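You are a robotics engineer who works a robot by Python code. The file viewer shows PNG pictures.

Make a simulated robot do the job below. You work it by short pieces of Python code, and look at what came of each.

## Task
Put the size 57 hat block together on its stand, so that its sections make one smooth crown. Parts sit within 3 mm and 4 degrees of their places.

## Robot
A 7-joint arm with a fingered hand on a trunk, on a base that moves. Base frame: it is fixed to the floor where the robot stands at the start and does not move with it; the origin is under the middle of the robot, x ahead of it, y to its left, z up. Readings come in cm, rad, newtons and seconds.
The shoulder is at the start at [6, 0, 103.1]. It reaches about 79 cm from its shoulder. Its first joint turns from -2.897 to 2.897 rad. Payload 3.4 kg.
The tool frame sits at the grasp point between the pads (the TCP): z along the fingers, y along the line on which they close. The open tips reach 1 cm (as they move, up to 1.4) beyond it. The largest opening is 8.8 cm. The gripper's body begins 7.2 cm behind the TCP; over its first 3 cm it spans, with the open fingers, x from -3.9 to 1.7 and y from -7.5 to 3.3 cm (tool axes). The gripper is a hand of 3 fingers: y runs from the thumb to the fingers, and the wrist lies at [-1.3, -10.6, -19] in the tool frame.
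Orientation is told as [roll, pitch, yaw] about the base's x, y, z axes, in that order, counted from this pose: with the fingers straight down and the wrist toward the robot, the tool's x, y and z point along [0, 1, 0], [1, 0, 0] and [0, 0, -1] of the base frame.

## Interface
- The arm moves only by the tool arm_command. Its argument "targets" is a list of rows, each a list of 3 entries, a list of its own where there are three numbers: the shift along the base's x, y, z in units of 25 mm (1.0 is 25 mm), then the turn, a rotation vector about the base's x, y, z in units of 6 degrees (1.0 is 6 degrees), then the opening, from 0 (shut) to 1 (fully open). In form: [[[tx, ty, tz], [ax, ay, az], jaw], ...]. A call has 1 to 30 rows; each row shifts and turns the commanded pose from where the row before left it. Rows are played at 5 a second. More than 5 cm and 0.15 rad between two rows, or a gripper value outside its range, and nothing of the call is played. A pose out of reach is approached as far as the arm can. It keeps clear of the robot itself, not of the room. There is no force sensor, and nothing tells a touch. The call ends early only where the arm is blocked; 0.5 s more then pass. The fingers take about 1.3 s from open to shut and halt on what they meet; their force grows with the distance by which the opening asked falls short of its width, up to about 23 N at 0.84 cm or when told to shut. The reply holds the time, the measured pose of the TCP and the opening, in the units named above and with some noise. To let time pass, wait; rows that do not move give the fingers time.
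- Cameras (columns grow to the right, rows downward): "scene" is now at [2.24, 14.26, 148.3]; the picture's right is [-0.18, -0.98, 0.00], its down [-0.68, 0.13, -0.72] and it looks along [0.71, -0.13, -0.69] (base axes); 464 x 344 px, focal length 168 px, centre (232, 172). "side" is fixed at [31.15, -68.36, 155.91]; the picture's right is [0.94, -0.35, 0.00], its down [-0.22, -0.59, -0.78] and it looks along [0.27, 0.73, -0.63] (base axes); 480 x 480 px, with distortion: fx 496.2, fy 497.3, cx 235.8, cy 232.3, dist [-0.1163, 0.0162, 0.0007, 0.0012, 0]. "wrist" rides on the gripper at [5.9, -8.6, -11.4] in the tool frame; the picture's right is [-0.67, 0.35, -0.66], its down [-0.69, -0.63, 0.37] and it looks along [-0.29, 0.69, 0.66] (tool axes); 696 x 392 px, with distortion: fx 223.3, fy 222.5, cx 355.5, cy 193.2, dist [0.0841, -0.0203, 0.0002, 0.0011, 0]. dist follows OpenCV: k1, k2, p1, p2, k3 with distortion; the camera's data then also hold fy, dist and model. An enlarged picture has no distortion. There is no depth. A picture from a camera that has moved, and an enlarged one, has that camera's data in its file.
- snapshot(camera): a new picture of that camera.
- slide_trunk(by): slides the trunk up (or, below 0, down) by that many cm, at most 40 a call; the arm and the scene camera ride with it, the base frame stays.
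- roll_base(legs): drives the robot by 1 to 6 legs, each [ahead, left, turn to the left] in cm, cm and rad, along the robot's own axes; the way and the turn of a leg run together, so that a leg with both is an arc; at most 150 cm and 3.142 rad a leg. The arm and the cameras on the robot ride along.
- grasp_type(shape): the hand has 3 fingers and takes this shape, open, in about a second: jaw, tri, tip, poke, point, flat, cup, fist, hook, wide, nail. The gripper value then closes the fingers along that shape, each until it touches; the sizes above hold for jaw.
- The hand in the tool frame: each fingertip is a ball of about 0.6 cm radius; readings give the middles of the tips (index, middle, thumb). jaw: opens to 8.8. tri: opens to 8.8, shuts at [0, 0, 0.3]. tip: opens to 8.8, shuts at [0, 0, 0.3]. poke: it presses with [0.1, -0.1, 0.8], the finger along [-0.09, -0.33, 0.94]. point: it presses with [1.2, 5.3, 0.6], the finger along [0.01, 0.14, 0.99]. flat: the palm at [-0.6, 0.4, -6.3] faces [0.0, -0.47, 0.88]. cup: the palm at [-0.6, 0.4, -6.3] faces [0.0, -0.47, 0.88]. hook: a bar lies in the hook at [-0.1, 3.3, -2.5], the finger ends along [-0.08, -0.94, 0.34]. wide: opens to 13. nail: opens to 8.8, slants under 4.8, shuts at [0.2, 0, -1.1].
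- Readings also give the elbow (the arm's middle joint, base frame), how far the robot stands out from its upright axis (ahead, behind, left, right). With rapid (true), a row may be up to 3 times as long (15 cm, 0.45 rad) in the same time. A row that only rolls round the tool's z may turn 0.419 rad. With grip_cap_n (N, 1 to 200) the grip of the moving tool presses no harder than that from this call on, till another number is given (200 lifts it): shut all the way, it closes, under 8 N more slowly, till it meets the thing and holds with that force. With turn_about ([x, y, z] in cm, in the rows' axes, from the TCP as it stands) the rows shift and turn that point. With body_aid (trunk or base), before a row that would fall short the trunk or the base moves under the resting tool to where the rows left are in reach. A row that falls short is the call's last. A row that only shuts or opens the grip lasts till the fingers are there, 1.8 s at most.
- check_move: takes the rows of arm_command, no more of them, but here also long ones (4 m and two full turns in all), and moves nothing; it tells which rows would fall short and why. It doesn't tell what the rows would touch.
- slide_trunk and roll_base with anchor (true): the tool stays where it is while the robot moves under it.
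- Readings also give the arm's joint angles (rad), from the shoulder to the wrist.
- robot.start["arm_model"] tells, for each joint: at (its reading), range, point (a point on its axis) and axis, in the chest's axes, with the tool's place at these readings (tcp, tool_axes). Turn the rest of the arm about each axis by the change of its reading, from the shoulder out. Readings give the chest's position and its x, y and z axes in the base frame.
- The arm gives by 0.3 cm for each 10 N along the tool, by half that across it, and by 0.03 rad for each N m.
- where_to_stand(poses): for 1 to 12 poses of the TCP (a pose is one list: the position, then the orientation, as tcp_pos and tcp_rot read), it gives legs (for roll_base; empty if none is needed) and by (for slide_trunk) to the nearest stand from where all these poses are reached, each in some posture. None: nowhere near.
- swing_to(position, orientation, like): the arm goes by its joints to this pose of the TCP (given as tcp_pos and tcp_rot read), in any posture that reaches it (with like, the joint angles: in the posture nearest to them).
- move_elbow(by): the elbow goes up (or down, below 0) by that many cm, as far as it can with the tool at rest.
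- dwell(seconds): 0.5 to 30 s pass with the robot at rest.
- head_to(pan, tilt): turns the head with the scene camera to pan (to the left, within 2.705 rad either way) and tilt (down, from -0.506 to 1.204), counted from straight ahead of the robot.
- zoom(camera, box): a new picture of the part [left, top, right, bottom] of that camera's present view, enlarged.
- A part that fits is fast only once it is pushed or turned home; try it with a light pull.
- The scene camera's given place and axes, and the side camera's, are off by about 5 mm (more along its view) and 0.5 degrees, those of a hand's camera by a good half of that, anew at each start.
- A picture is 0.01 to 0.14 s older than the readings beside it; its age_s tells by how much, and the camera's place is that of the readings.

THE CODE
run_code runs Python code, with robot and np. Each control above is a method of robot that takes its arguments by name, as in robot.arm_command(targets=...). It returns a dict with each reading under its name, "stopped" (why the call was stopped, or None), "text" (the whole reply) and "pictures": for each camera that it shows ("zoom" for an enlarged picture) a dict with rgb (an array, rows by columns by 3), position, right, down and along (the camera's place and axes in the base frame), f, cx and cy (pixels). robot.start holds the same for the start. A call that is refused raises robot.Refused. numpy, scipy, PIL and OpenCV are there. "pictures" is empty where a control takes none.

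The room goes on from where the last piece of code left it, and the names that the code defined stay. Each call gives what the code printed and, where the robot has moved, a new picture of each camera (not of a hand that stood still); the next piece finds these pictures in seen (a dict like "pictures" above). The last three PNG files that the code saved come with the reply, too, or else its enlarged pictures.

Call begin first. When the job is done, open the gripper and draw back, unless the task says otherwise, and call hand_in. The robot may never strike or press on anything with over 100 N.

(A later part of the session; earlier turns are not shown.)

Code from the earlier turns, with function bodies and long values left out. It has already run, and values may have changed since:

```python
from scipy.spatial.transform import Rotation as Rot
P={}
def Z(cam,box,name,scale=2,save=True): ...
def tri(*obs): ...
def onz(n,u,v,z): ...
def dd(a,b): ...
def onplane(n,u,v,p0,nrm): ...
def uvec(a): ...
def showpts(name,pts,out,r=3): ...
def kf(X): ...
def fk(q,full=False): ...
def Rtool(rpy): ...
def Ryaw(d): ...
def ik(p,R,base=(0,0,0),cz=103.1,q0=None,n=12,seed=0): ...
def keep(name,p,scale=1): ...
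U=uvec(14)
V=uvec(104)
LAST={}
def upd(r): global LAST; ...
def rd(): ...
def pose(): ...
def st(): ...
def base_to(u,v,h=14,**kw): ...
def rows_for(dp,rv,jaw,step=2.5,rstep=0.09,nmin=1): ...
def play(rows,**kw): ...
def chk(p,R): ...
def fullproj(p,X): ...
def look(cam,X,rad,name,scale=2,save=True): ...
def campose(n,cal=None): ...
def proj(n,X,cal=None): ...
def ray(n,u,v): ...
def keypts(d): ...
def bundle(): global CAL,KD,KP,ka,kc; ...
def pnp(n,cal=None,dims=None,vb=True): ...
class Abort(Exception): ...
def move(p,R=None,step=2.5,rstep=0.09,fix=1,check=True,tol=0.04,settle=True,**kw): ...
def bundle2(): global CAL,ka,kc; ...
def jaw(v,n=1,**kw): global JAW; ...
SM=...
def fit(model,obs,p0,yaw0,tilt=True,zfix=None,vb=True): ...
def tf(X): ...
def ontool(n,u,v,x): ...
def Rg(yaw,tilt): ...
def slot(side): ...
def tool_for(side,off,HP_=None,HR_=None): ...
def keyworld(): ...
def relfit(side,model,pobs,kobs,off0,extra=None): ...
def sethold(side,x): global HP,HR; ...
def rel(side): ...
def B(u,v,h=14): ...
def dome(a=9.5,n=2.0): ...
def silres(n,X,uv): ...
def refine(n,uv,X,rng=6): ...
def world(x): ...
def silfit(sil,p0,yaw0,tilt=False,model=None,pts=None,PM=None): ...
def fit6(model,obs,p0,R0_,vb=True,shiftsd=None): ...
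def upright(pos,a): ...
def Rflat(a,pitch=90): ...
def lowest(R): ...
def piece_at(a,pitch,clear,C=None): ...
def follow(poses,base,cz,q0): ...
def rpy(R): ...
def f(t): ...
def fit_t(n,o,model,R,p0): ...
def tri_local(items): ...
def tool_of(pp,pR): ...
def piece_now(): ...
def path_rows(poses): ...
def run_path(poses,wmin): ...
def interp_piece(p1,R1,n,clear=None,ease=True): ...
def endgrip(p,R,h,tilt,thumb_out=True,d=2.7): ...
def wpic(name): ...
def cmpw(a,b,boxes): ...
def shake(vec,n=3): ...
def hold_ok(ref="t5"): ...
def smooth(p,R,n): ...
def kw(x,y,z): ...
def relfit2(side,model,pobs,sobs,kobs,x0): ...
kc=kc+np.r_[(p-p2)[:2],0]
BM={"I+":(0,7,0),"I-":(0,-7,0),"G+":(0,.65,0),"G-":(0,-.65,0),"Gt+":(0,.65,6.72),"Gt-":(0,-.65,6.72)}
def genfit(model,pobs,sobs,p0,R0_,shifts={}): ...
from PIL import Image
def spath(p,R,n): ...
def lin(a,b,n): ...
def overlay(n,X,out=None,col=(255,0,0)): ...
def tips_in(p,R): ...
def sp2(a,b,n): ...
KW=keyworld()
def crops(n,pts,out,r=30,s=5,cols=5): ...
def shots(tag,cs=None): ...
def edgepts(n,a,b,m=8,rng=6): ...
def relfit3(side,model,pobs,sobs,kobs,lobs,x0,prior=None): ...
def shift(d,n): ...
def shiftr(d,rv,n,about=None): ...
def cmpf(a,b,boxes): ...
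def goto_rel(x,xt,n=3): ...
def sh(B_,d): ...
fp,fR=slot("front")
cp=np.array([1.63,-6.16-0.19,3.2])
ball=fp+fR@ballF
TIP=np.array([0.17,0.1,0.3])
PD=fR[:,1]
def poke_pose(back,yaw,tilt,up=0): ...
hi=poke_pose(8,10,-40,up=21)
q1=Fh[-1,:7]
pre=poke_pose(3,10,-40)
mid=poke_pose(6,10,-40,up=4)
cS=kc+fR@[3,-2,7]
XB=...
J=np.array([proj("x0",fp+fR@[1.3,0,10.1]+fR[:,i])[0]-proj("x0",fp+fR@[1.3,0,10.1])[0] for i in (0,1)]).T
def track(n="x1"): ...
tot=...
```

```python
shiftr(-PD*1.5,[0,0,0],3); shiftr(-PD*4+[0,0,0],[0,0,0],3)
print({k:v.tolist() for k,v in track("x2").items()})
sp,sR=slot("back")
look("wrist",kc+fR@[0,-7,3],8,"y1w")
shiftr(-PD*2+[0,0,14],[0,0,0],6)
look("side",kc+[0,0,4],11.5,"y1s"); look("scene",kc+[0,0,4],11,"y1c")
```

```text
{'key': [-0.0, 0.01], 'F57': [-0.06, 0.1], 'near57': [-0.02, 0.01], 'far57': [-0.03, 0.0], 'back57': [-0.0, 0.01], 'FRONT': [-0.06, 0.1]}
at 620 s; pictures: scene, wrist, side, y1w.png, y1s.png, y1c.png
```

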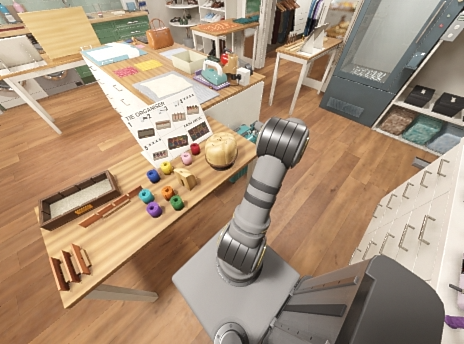

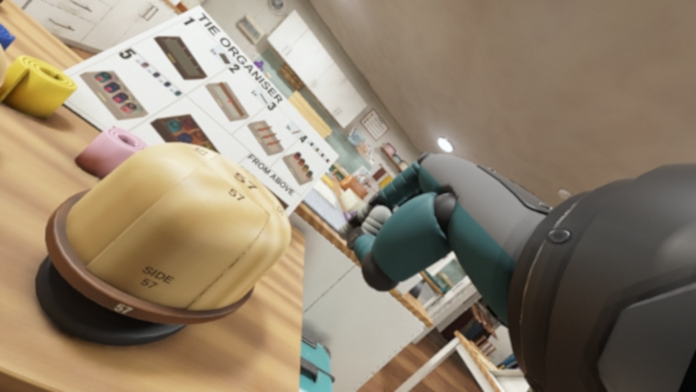

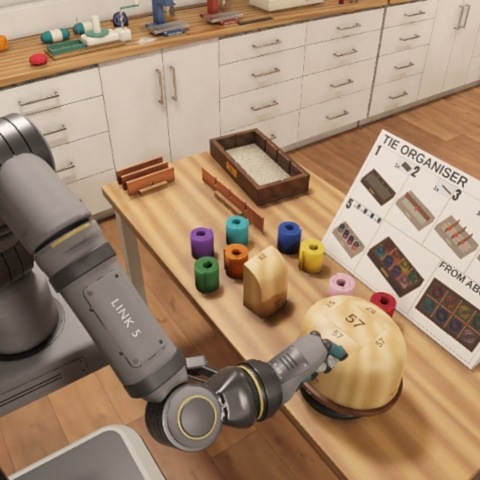

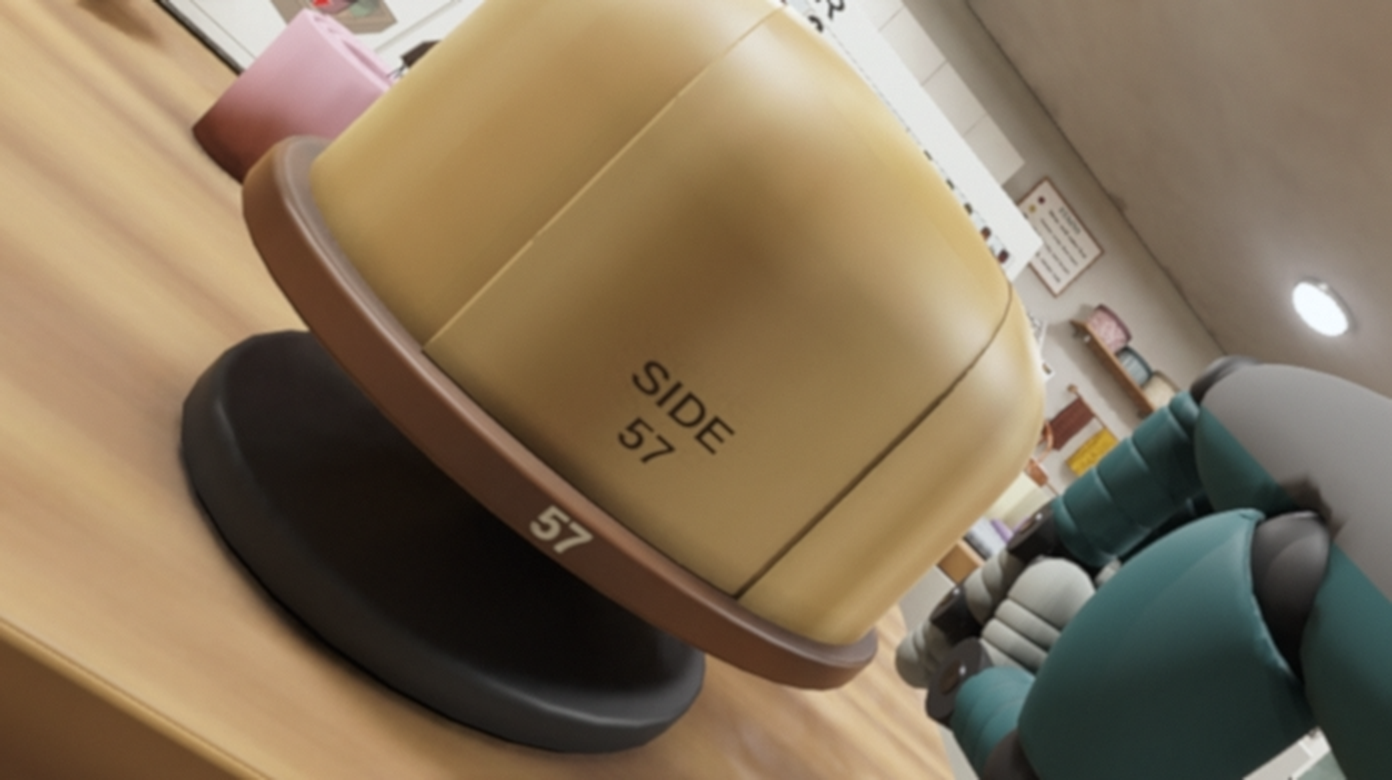

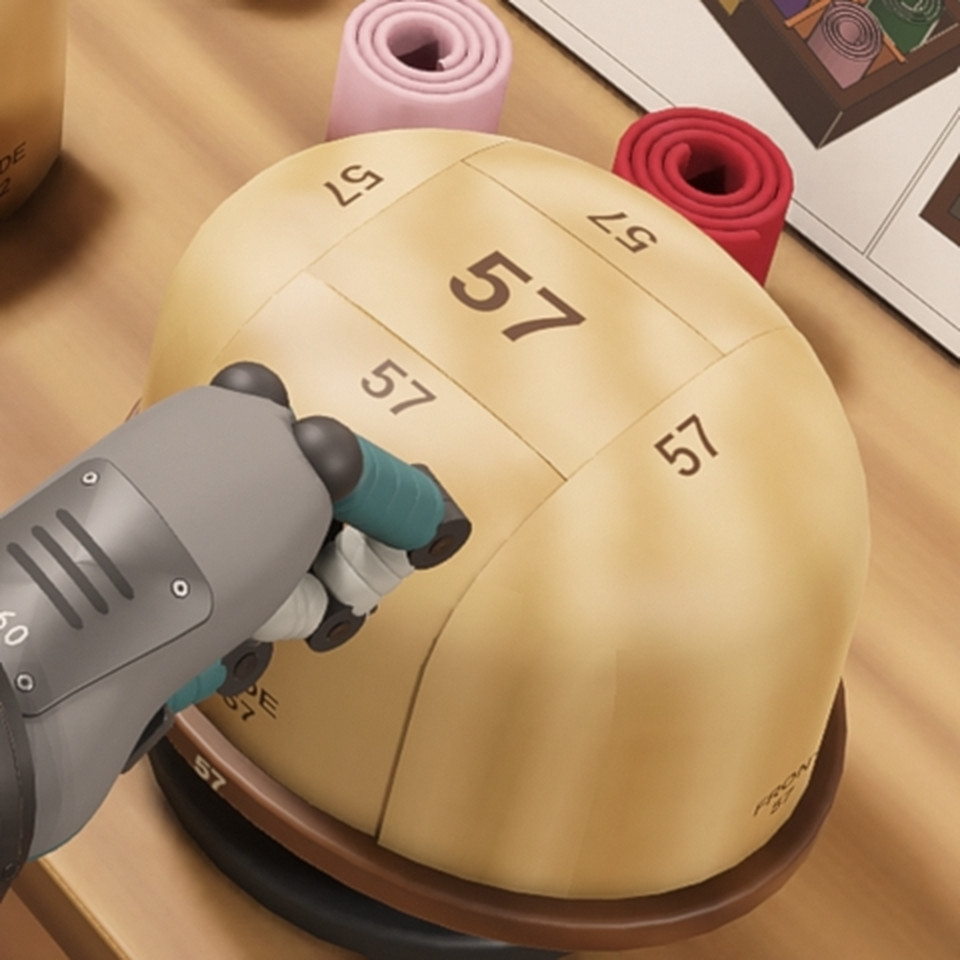

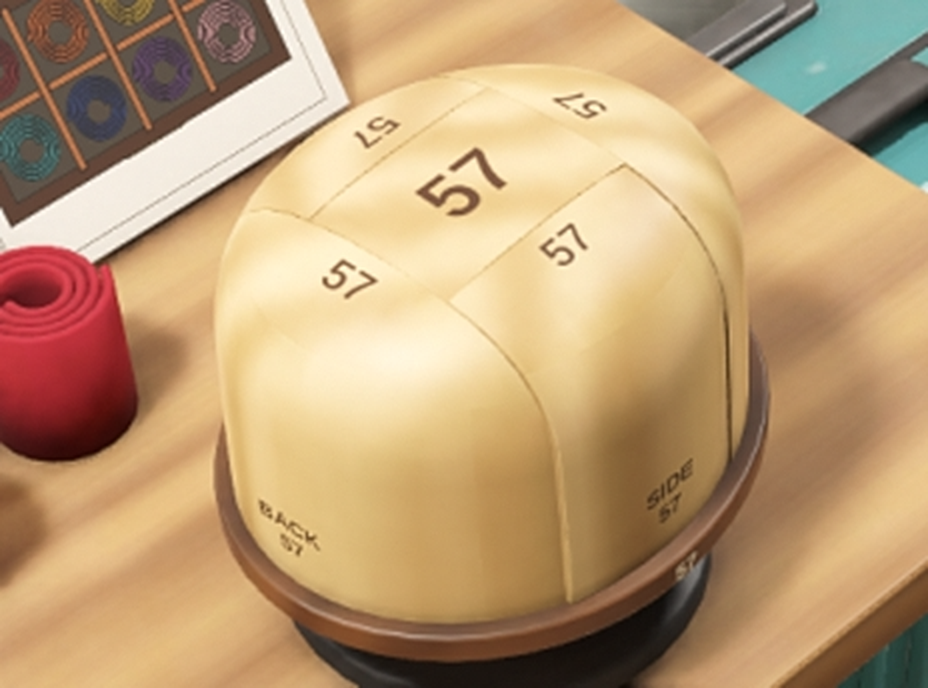

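```python
sp,sR=slot("back")
# BACK, seated, against the key: pictures taken with the hand raised
pobs={"v1s":{}, "v1c":{"I+":(569,629)}, "v1w":{}}
kobs={"v1s":{"A":(292,288),"B":(565,508),"C":(728,381),"D":(456,176)},
"v1c":{"A":(494,314),"B":(650,191),"C":(510,115),"D":(346,235)},
"v1w":{"A":(808,520),"B":(921,283),"C":(775,155),"D":(611,374)}}
sobs={"v1s":[(105,530),(118,440),(145,325),(200,232),(280,172),(400,142)],
"v1c":[(520,638),(450,642),(380,634),(310,610)],
"v1w":[(315,400),(297,480),(310,580),(365,675),(450,738),(540,753),(640,737),(760,690),(440,311),(520,329)]}
xb=relfit3("back",BM,pobs,sobs,kobs,{},[0,0,0,0,0,0])
st()
move(44*U-28*V+[0,0,95],pose()[1],step=2,fix=0)
look("wrist",sp+sR@[0,7,1.5],3.2,"y2w"); look("wrist",sp+sR@[0,5,4],9,"y3w")
```

```text
v1s {'A': 0.02, 'B': 0.02, 'C': 0.02, 'D': 0.05} shift [0.01 0.01 0.03]
  v1s sil [-0.    0.03 -0.01 -0.02  0.02 -0.01]
  v1c {'I+': 0.01, 'A': 0.05, 'B': 0.08, 'C': 0.08, 'D': 0.03} shift [-0.08 -0.19  0.07]
  v1c sil [-0.06 -0.03  0.02  0.09]
  v1w {'A': 0.11, 'B': 0.02, 'C': 0.01, 'D': 0.03} shift [0.08 0.   0.21]
  v1w sil [ 0.05 -0.05 -0.01  0.01  0.04 -0.   -0.05  0.01 -0.02  0.03]
rel pos [ 0.13  0.02 -0.08] rot deg [-0.41 -0.25  0.4 ] sd [0.05 0.04 0.06] [0.78 0.63 0.63]
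tcp [55.25, -36.89, 103.45] rot deg [  0.23 -39.99   9.91] w 0.0 q [1.286, 0.51, -0.028, 1.81, -1.508, -1.185, 0.853] elbow [23.44, -19.52, 129.88] base [9.92, -7.7, 0.251] cz 108.8
Traceback (most recent call last):
  File "code153", line 12, in <module>
    move(44*U-28*V+[0,0,95],pose()[1],step=2,fix=0)
    ~~~~^^^^^^^^^^^^^^^^^^^^^^^^^^^^^^^^^^^^^^^^^^^
  File "code21", line 9, in move
    if "every row is in reach" not in c["text"]: raise Abort(c["text"])
                                                 ^^^^^^^^^^^^^^^^^^^^^^
Abort: would fall short: row 1 (row 1: joint 4 at its end (1 is at the shoulder); short by 2.4 cm and 0.0 rad; the last pose is in reach with the trunk moved by -20.0 cm; with body_aid the robot looks for a place from which the rows are in reach)
fingertips at the last pose, as now bent (base frame): [[49.5, -16.4, 94.8], [46.8, -17.8, 97.8], [46.9, -16.6, 97.4]]
at 620 s; pictures: scene, wrist, side
```

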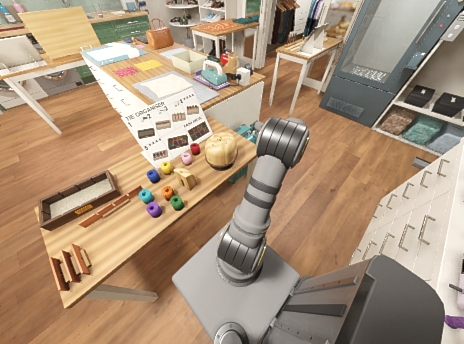

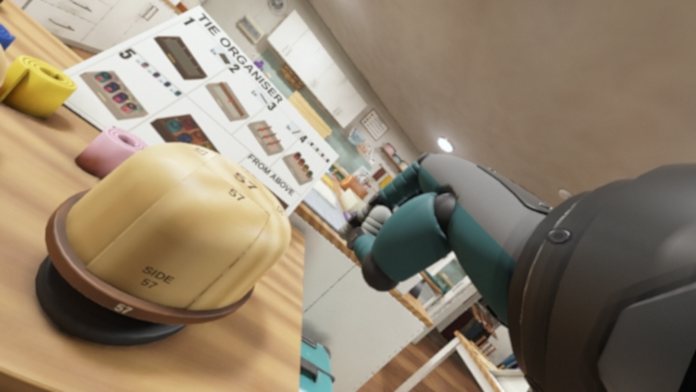

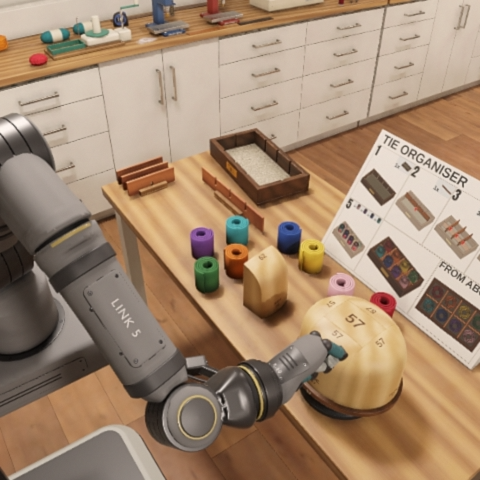

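```python
base_to(8,8); rd(); shiftr([0,0,-7],[0,0,0],4); st()
look("wrist",sp+sR@[0,7,1.5],3.5,"y2w"); look("wrist",sp+sR@[0,4,4],10,"y3w")
X=sp+sR@[0,7,2]; print(proj("y2w",np.array([X,X+sR@[0,0.1,0],X+sR@[0.1,0,0],sp+sR@[0,7,0],sp+sR@[0,7.1,0]])))
look("side",kc+[0,0,4],11.5,"y2s")
```

```text
base u,v,h 8.100417799817116 8.100964847992245 14.2666490987575
tcp [51.4, -19.58, 96.44] rot deg [ -0.06 -39.94  10.26] w 0.0 q [1.288, 0.689, -0.023, 1.798, -1.436, -1.197, 0.67] elbow [21.3, -5.27, 126.59] base [5.9, 9.8, 0.249] cz 108.74
[[768.32 335.68]
 [770.02 344.6 ]
 [760.69 330.8 ]
 [607.22 480.26]
 [608.3  489.68]]
at 624 s; pictures: scene, wrist, side, y2w.png, y3w.png, y2s.png
```

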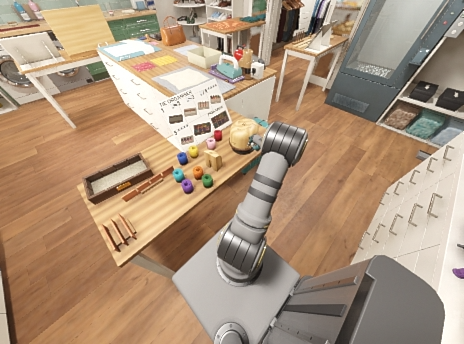

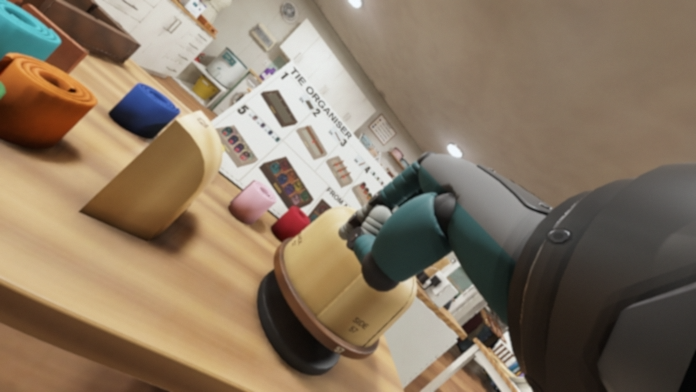

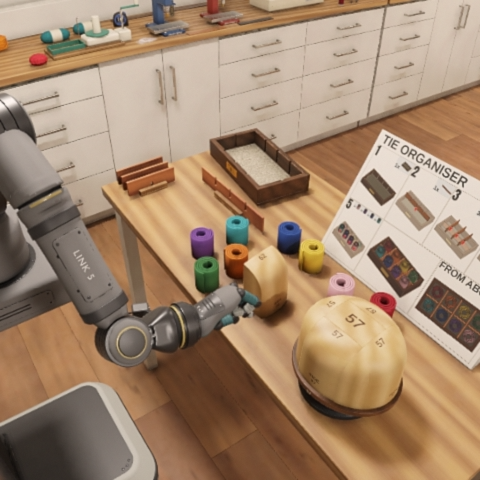

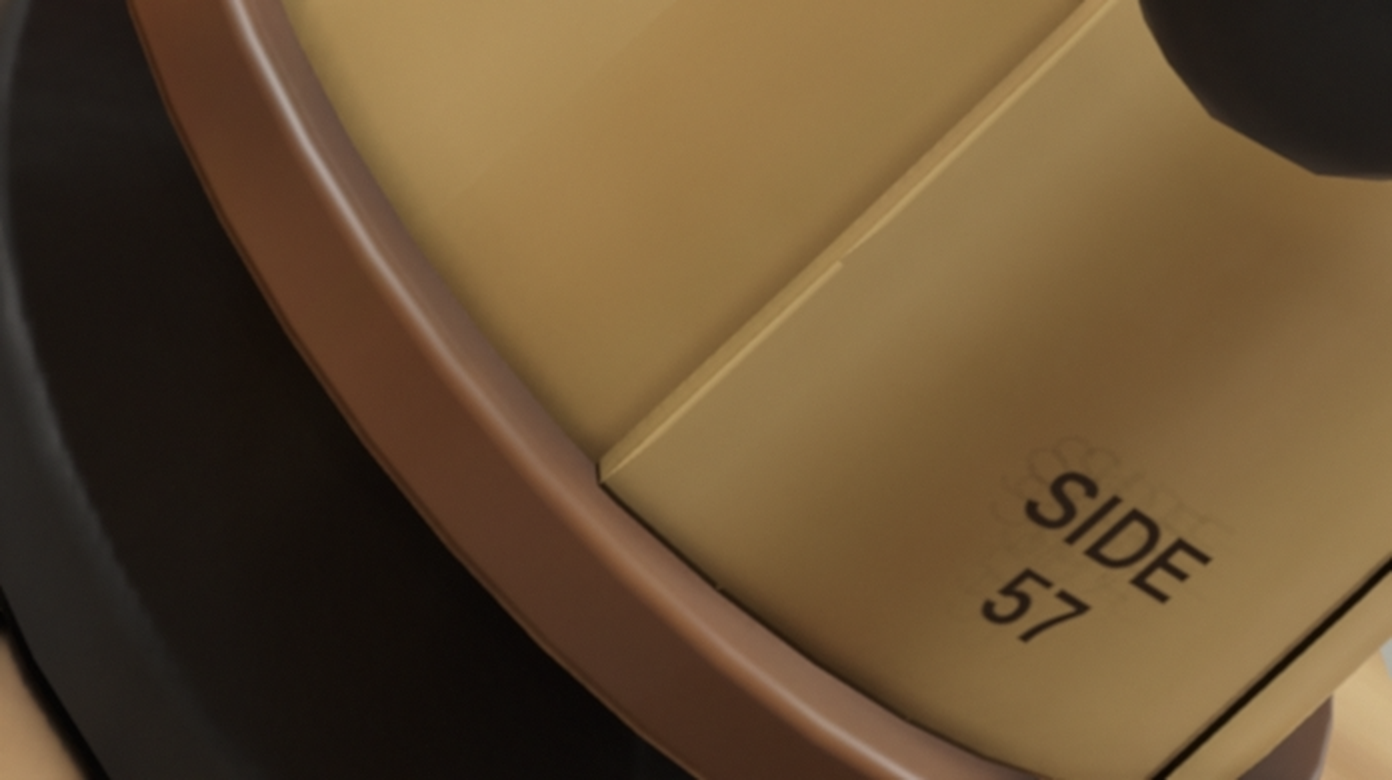

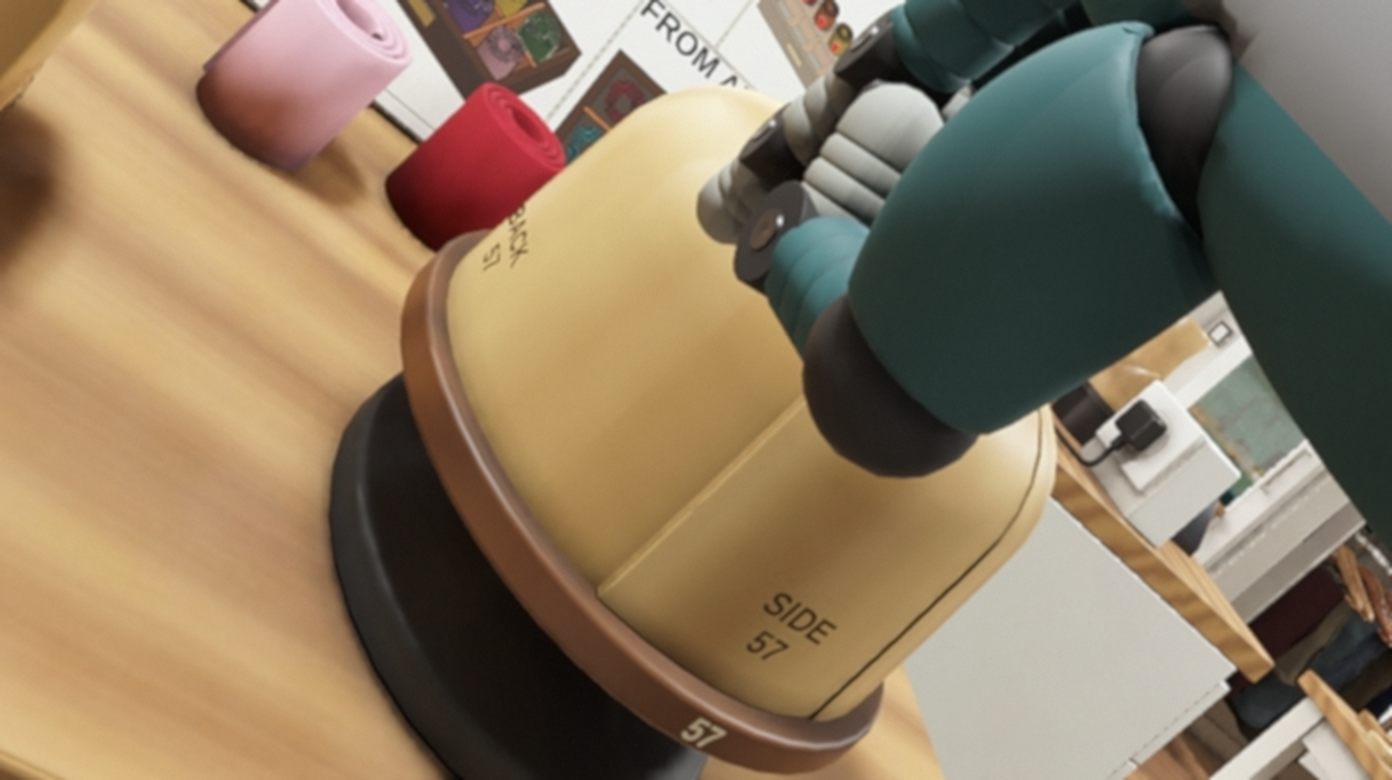

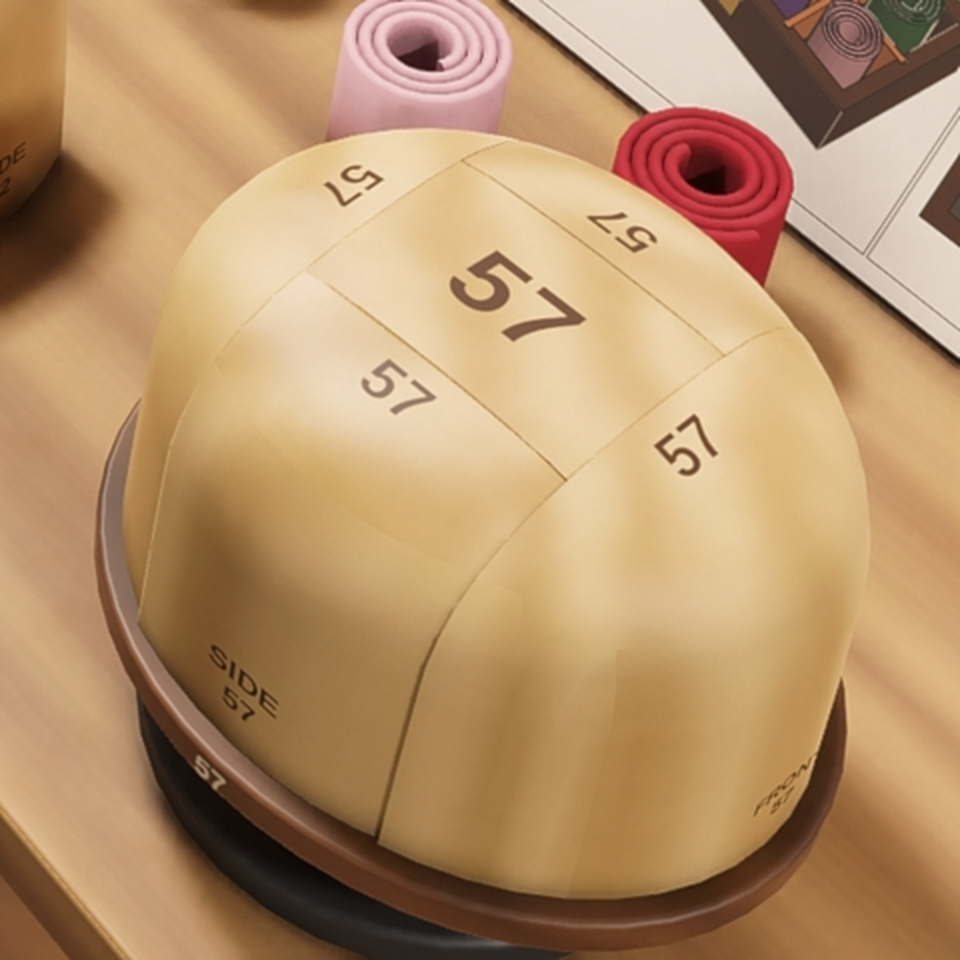

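```python
a=onz("m1s",292,783,80); b=onz("m1s",797,563,80); print("BACK width",np.linalg.norm(a-b))
print(SM)
from PIL import ImageDraw
def sheet(ns,out,w=320,cols=5):
    rows=(len(ns)+cols-1)//cols; S=Image.new("RGB",(cols*w,rows*w))
    for i,n in enumerate(ns):
        im=Image.fromarray(P[n]["rgb"]); im.thumbnail((w,w)); d=ImageDraw.Draw(im); d.text((3,3),n,fill=(255,0,0)); S.paste(im,((i%cols)*w,(i//cols)*w))
    S.save(out+".png")
ks=list(P); old=ks[:ks.index('r6s')+1]
sheet([n for n in old if P[n]["cam"]=="side"][:25],"sh1"); sheet([n for n in old if P[n]["cam"]=="side"][25:],"sh2")
sheet([n for n in old if P[n]["cam"]=="wrist"][:30],"sh3")
```

```text
BACK width 13.950917084286734
{'T+': (0, 3.975, 10.02), 'T-': (0, -3.975, 10.02), 'I+': (0, 3.975, 0), 'I-': (0, -3.975, 0), 'O+': (4.22, 3.975, 0), 'O-': (4.22, -3.975, 0), 'G+': (0, 0.845, 0), 'G-': (0, -0.845, 0), 'Gt+': (0, 0.845, 6.7), 'Gt-': (0, -0.845, 6.7)}
Traceback (most recent call last):
  File "code155", line 10, in <module>
    sheet([n for n in old if P[n]["cam"]=="side"][:25],"sh1"); sheet([n for n in old if P[n]["cam"]=="side"][25:],"sh2")
                             ~~~~^^^^^^^
KeyError: 'cam'
at 624 s; pictures: none, as the robot has not moved
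```

```python
def camof(n):
    s=P[n]["rgb"].shape; a=s[1]/s[0]
    return P[n].get("cam") or ("side" if abs(a-1)<0.1 else "wrist" if a>1.6 else "scene")
sd=[n for n in old if camof(n)=="side"]; wr=[n for n in old if camof(n)=="wrist"]; print(len(sd),len(wr))
sheet(sd[:20],"sh1"); sheet(sd[20:],"sh2"); sheet(wr[:25],"sh3")
```

```text
47 55
at 624 s; pictures: sh1.png, sh2.png, sh3.png
```

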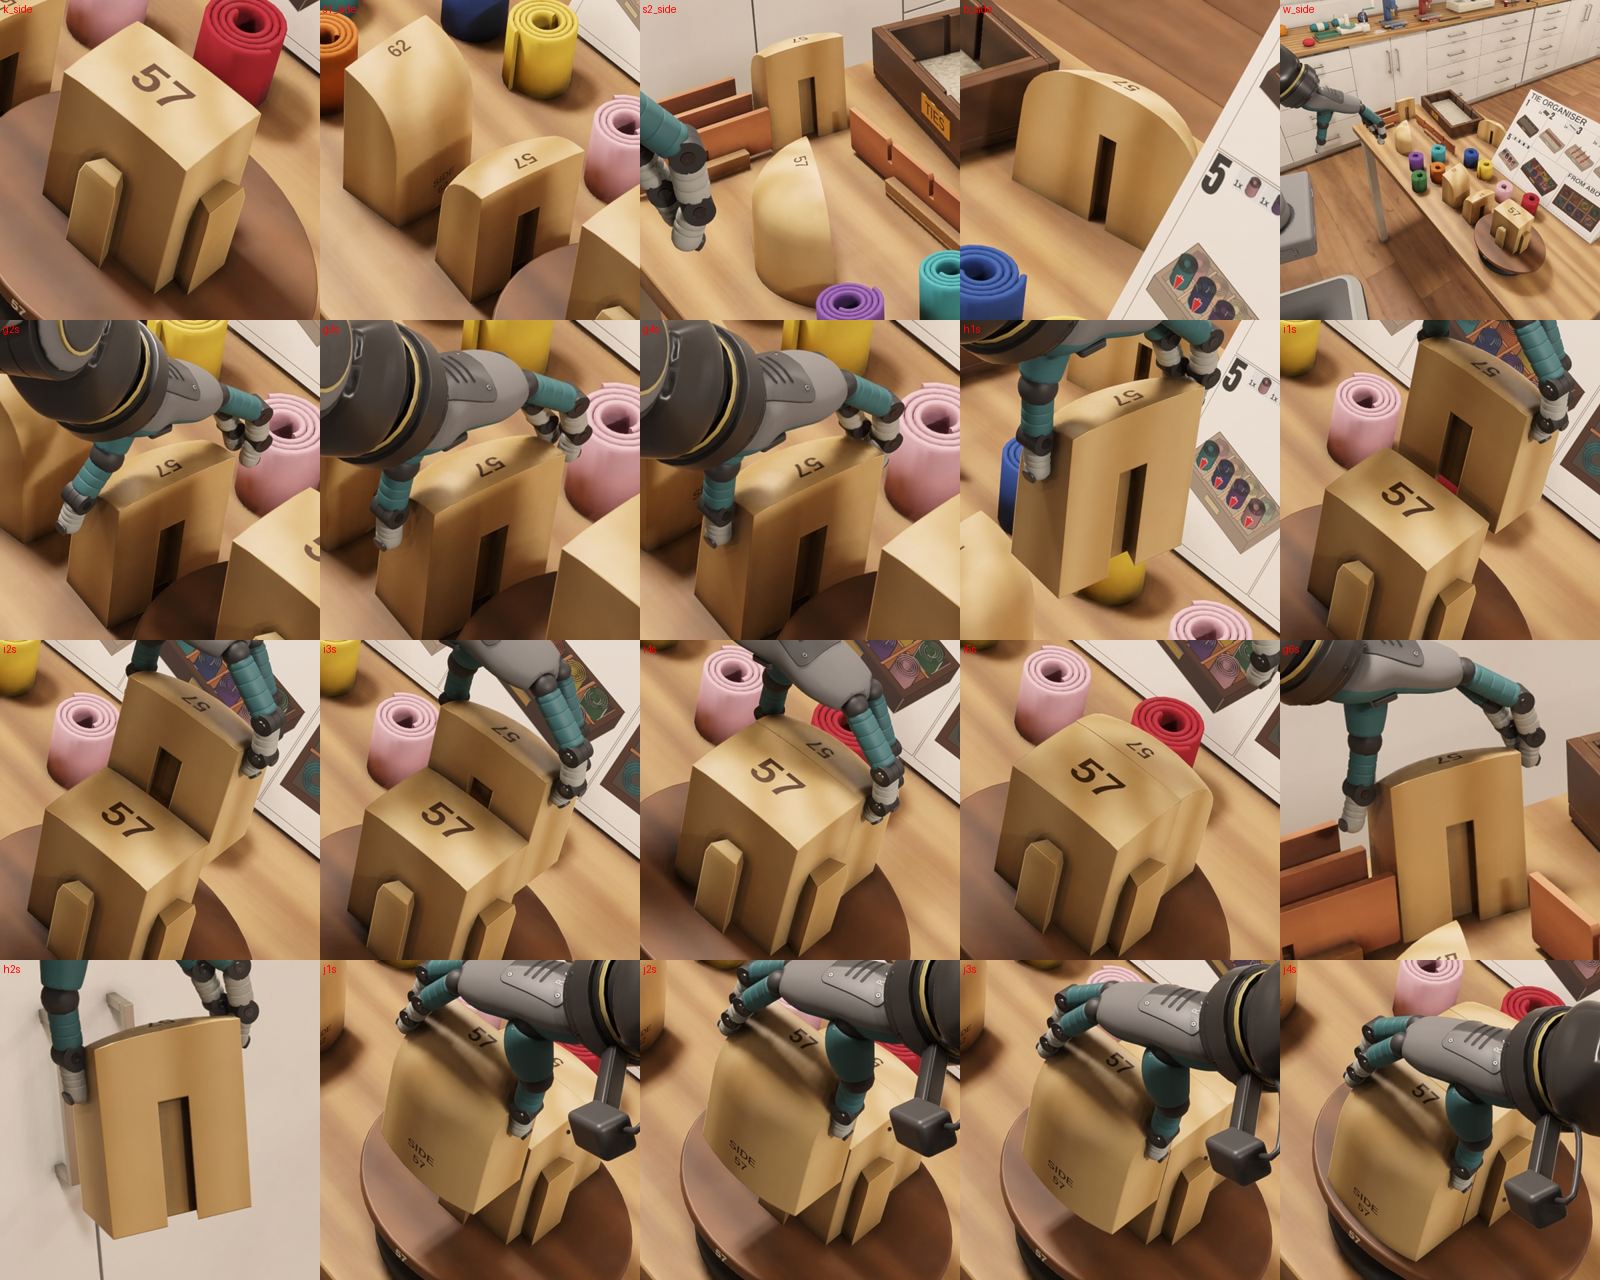

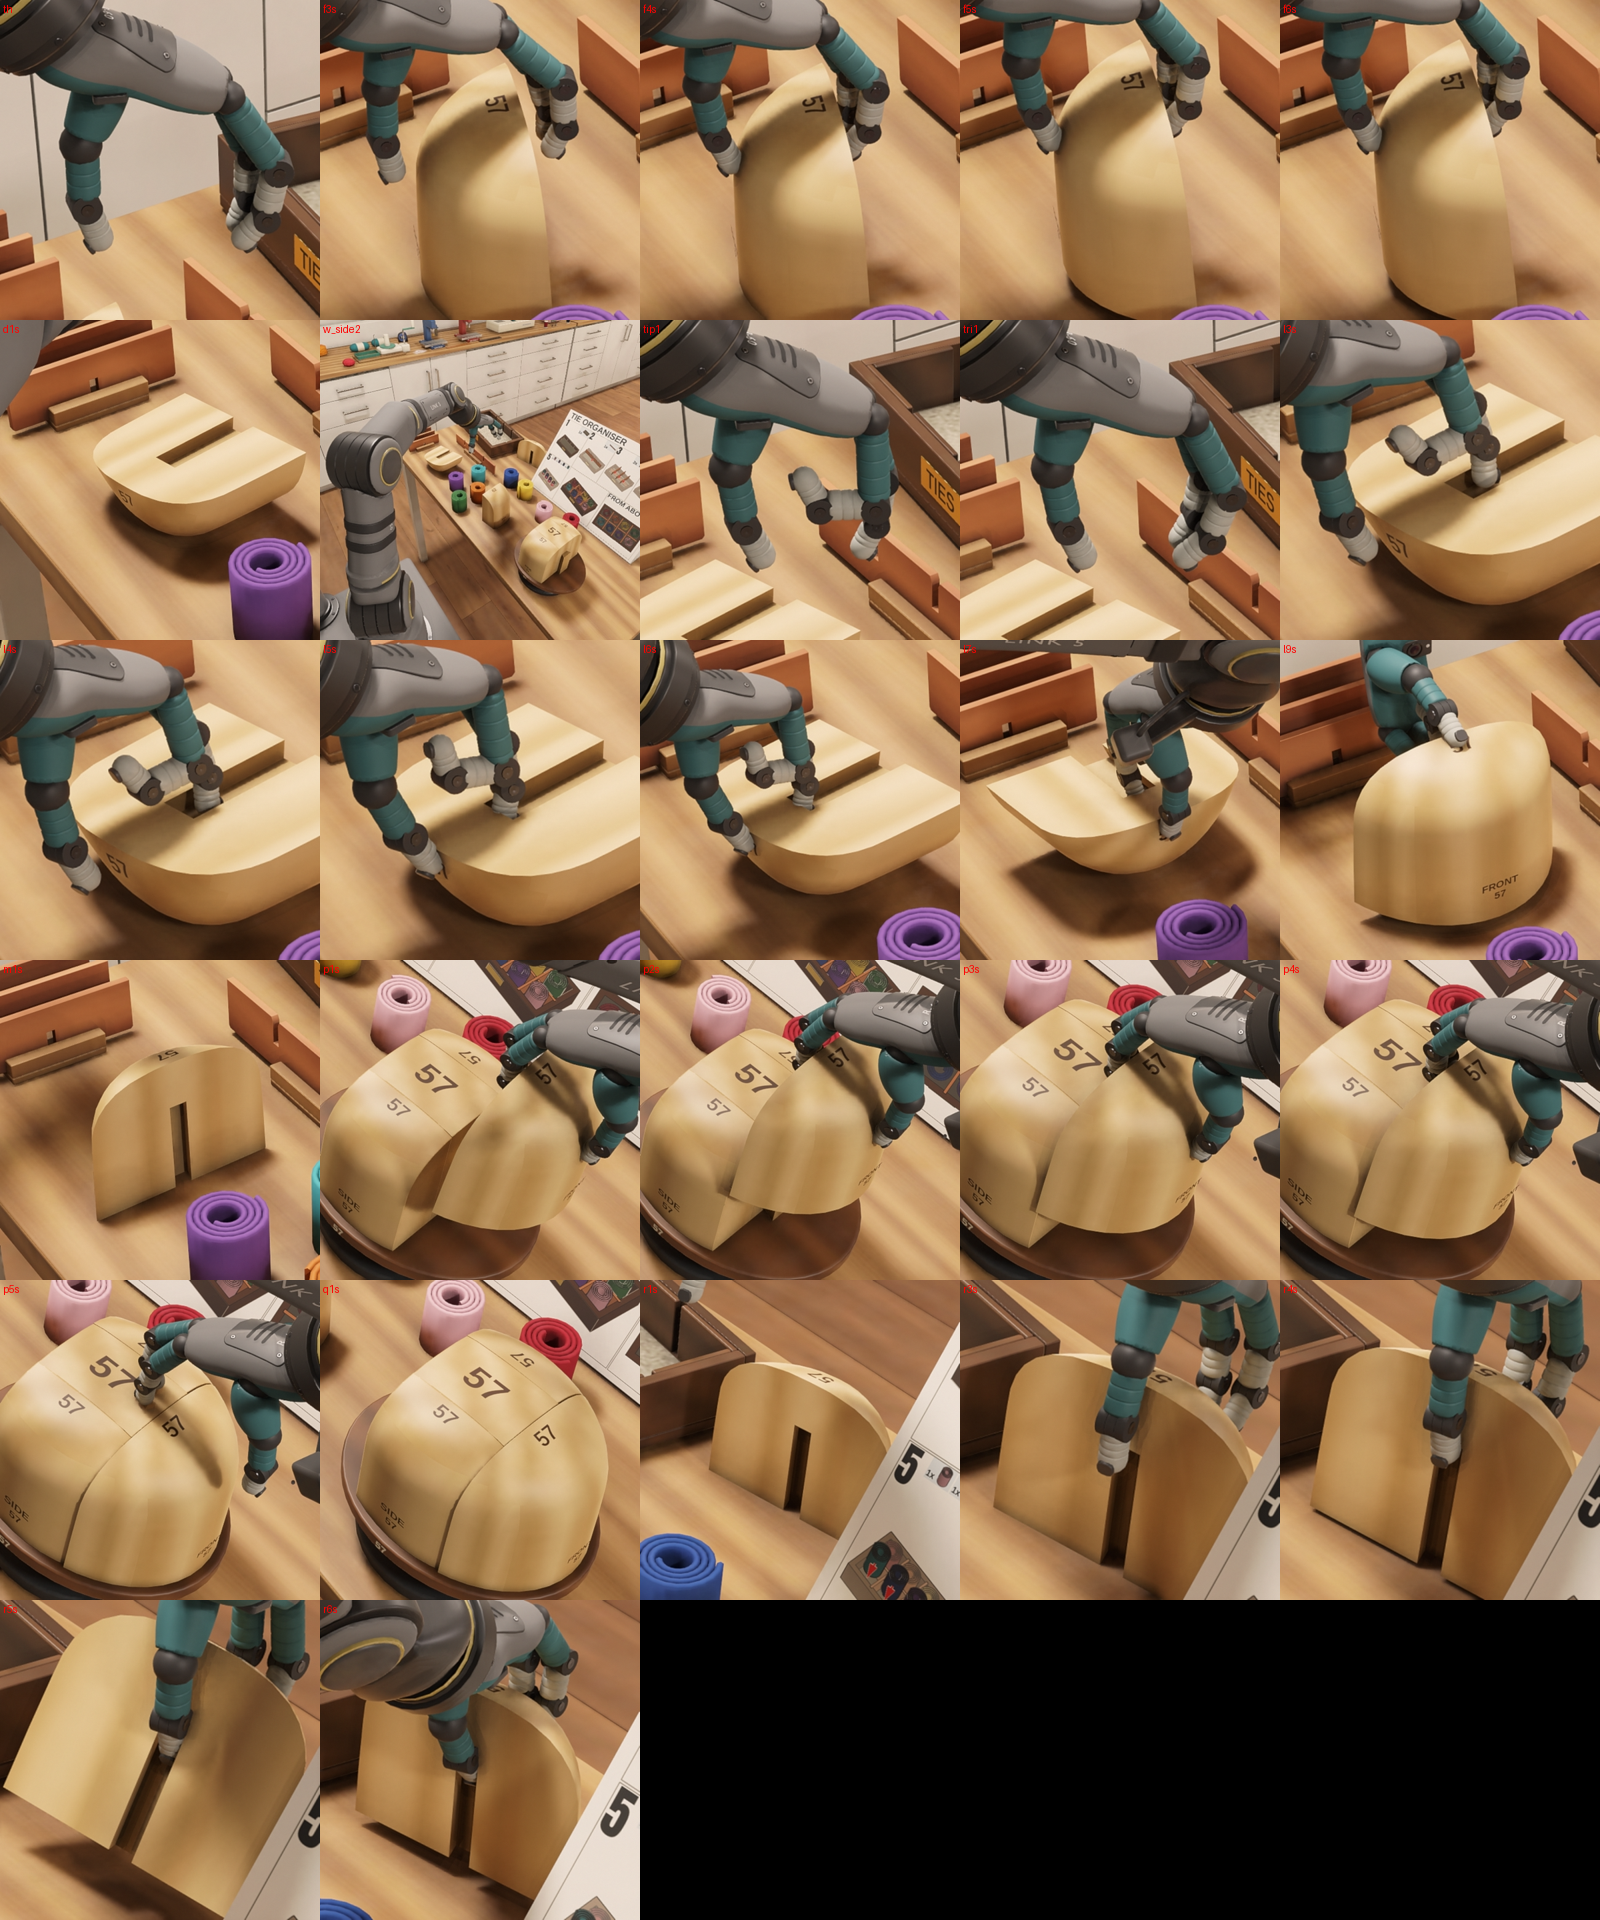

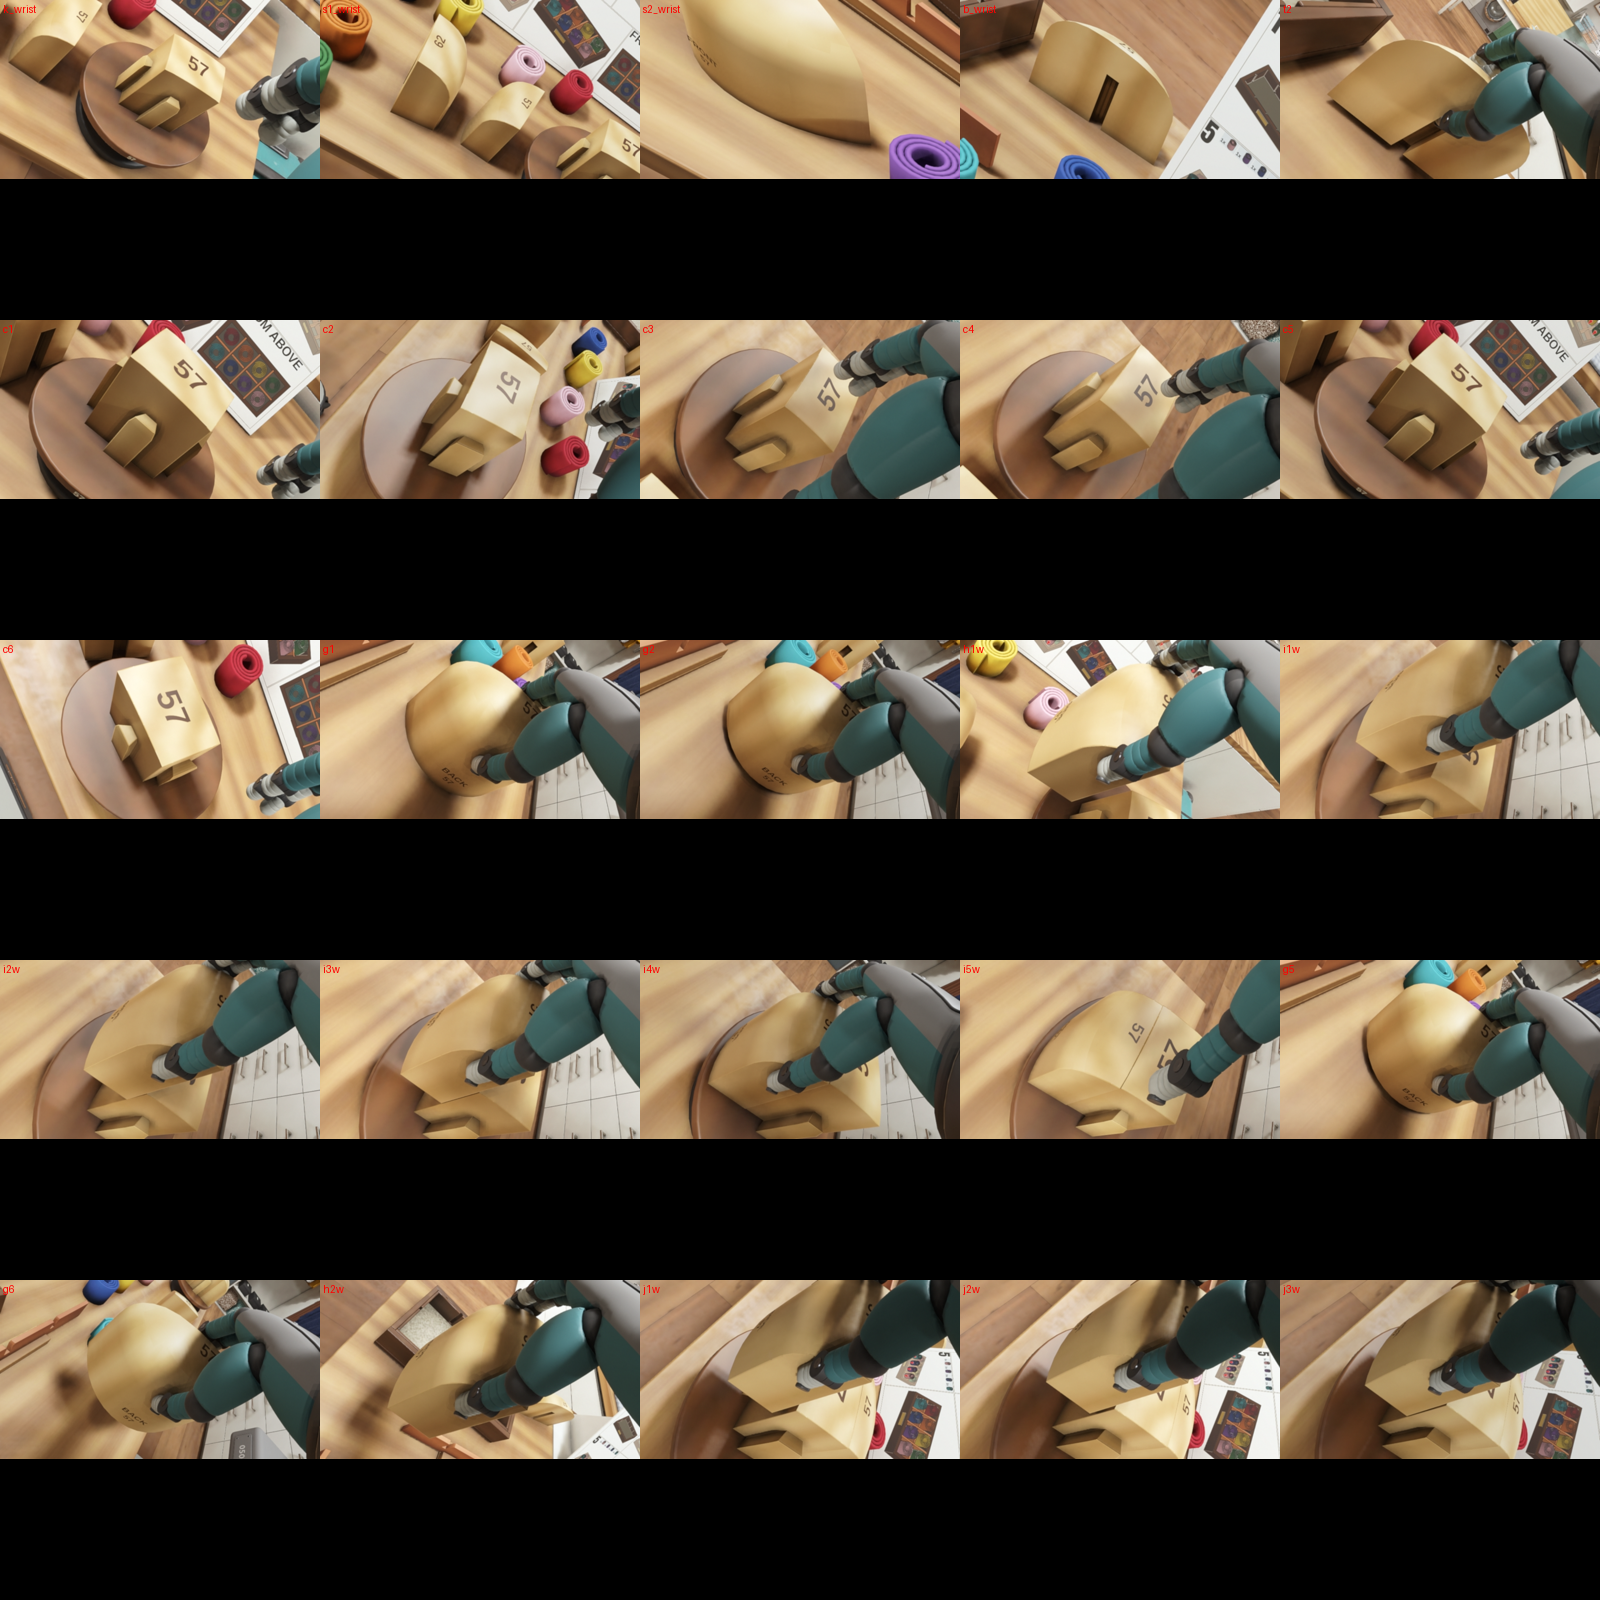

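```python
shiftr([0,0,14],[0,0,0],6)
base_to(13,-3); rd(); st()
view=(65*U-39*V+[0,0,111],Rg(-74,-10))
base=LAST["robot x, y, heading"]; cz=LAST["chest position"][2]
Fh=follow([view,(view[0]-[0,0,8],view[1])],base,cz,[0.29,0.59,-0.61,1.16,-0.21,0.92,0.89]); print(Fh.round(2))
q1=Fh[0,:7]; q0=np.array(LAST["joint angles"]); Rb=Rot.from_euler("z",base[2]).as_matrix(); o=np.array([base[0],base[1],cz])
for s in np.linspace(0,1,7):
    a,b,js=fk(q0+(q1-q0)*s,True); w=lambda X:(lambda Y:np.round([Y@U,Y@V,Y[2]],0))(Rb@X+o); print(w(a),w(js[3]),w(js[5]))
```

```text
base u,v,h 12.829885208957307 -3.4358907906070675 14.209353319244416
tcp [58.65, -29.41, 110.46] rot deg [  0.06 -39.99  10.14] w 0.0 q [1.25, 0.372, -0.07, 1.759, -1.576, -1.189, 1.052] elbow [25.65, -9.31, 131.73] base [13.28, -0.22, 0.248] cz 108.71
[[ 0.1   0.71 -0.66  1.04 -0.3   1.04  1.1   0.  ]
 [ 0.05  0.78 -0.68  1.23 -0.33  0.85  1.24  0.  ]]
[ 50. -43. 110.] [ 23. -16. 132.] [ 30. -43. 118.]
[ 54. -50. 111.] [ 25. -16. 131.] [ 35. -43. 119.]
[ 56. -55. 112.] [ 28. -15. 130.] [ 40. -43. 121.]
[ 58. -56. 113.] [ 31. -14. 129.] [ 46. -41. 122.]
[ 60. -54. 113.] [ 33. -13. 129.] [ 52. -37. 124.]
[ 63. -48. 112.] [ 36. -10. 128.] [ 58. -32. 126.]
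[ 65. -39. 111.] [ 38.  -7. 127.] [ 63. -25. 128.]
at 628 s; pictures: scene, wrist, side
```

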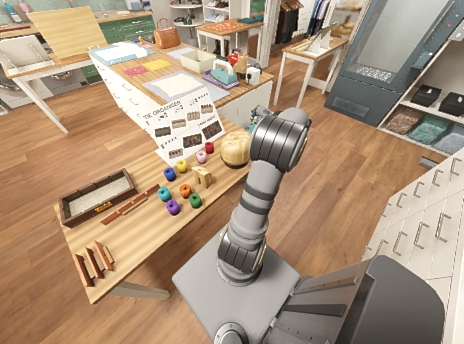

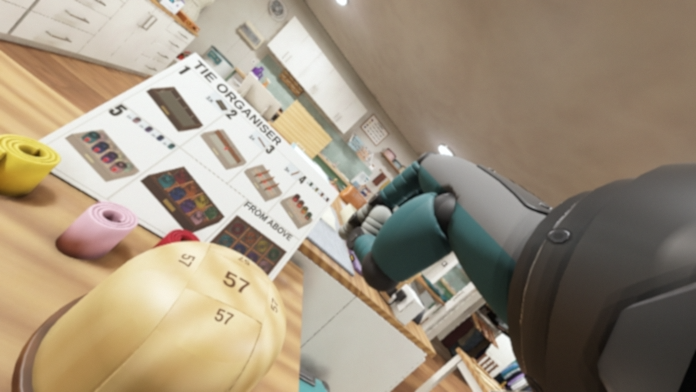

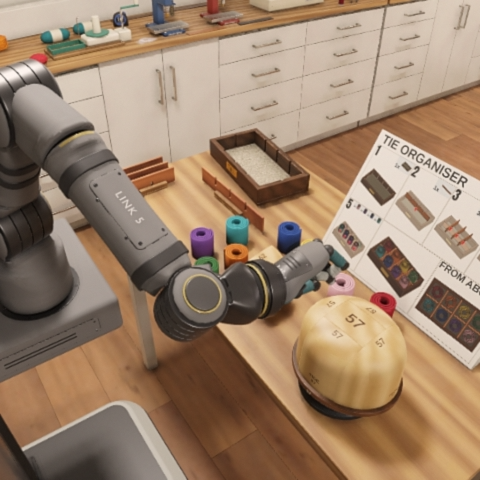

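```python
r=upd(robot.swing_to(position=[float(v) for v in view[0]],orientation=rpy(view[1]),like=[float(v) for v in q1])); rd(); st()
move(67*U-38*V+[0,0,101],view[1],step=2,fix=0); st()
cb=sp+sR@[0,-7,0]; cf=fp+fR@[0,7,0]
look("wrist",cb+[0,0,2],3.5,"y4w"); look("wrist",cf+[0,0,2],3.5,"y5w"); look("wrist",(cb+cf)/2+[0,0,4],9,"y6w")
print(proj("y4w",np.array([cb,cb+sR@[0,-0.1,0],cb+sR@[0.1,0,0],cb+[0,0,1]])),proj("y5w",np.array([cf,cf+fR@[0,0.1,0],cf+fR@[0.1,0,0],cf+[0,0,1]])))
```

```text
tcp [72.65, -22.03, 111.0] rot deg [  0.23 -10.08 -73.91] w 0.0 q [0.131, 0.71, -0.616, 1.031, -0.333, 1.035, 1.115] elbow [38.37, 1.65, 126.61] base [13.28, -0.22, 0.248] cz 108.78
err [-0.01  0.04  0.19] [-0.08 -0.26 -0.22]
tcp [74.21, -20.7, 100.81] rot deg [ -0.23  -9.85 -73.74] w 0.0 q [0.077, 0.853, -0.623, 1.15, -0.346, 0.866, 1.288] elbow [40.55, 3.15, 123.48] base [13.28, -0.22, 0.248] cz 108.78
[[625.49 412.65]
 [616.99 407.24]
 [620.05 422.95]
 [679.95 390.51]] [[608.52 453.86]
 [600.52 447.61]
 [612.79 445.78]
 [670.29 417.2 ]]
at 634 s; pictures: scene, wrist, side, y4w.png, y5w.png, y6w.png
```

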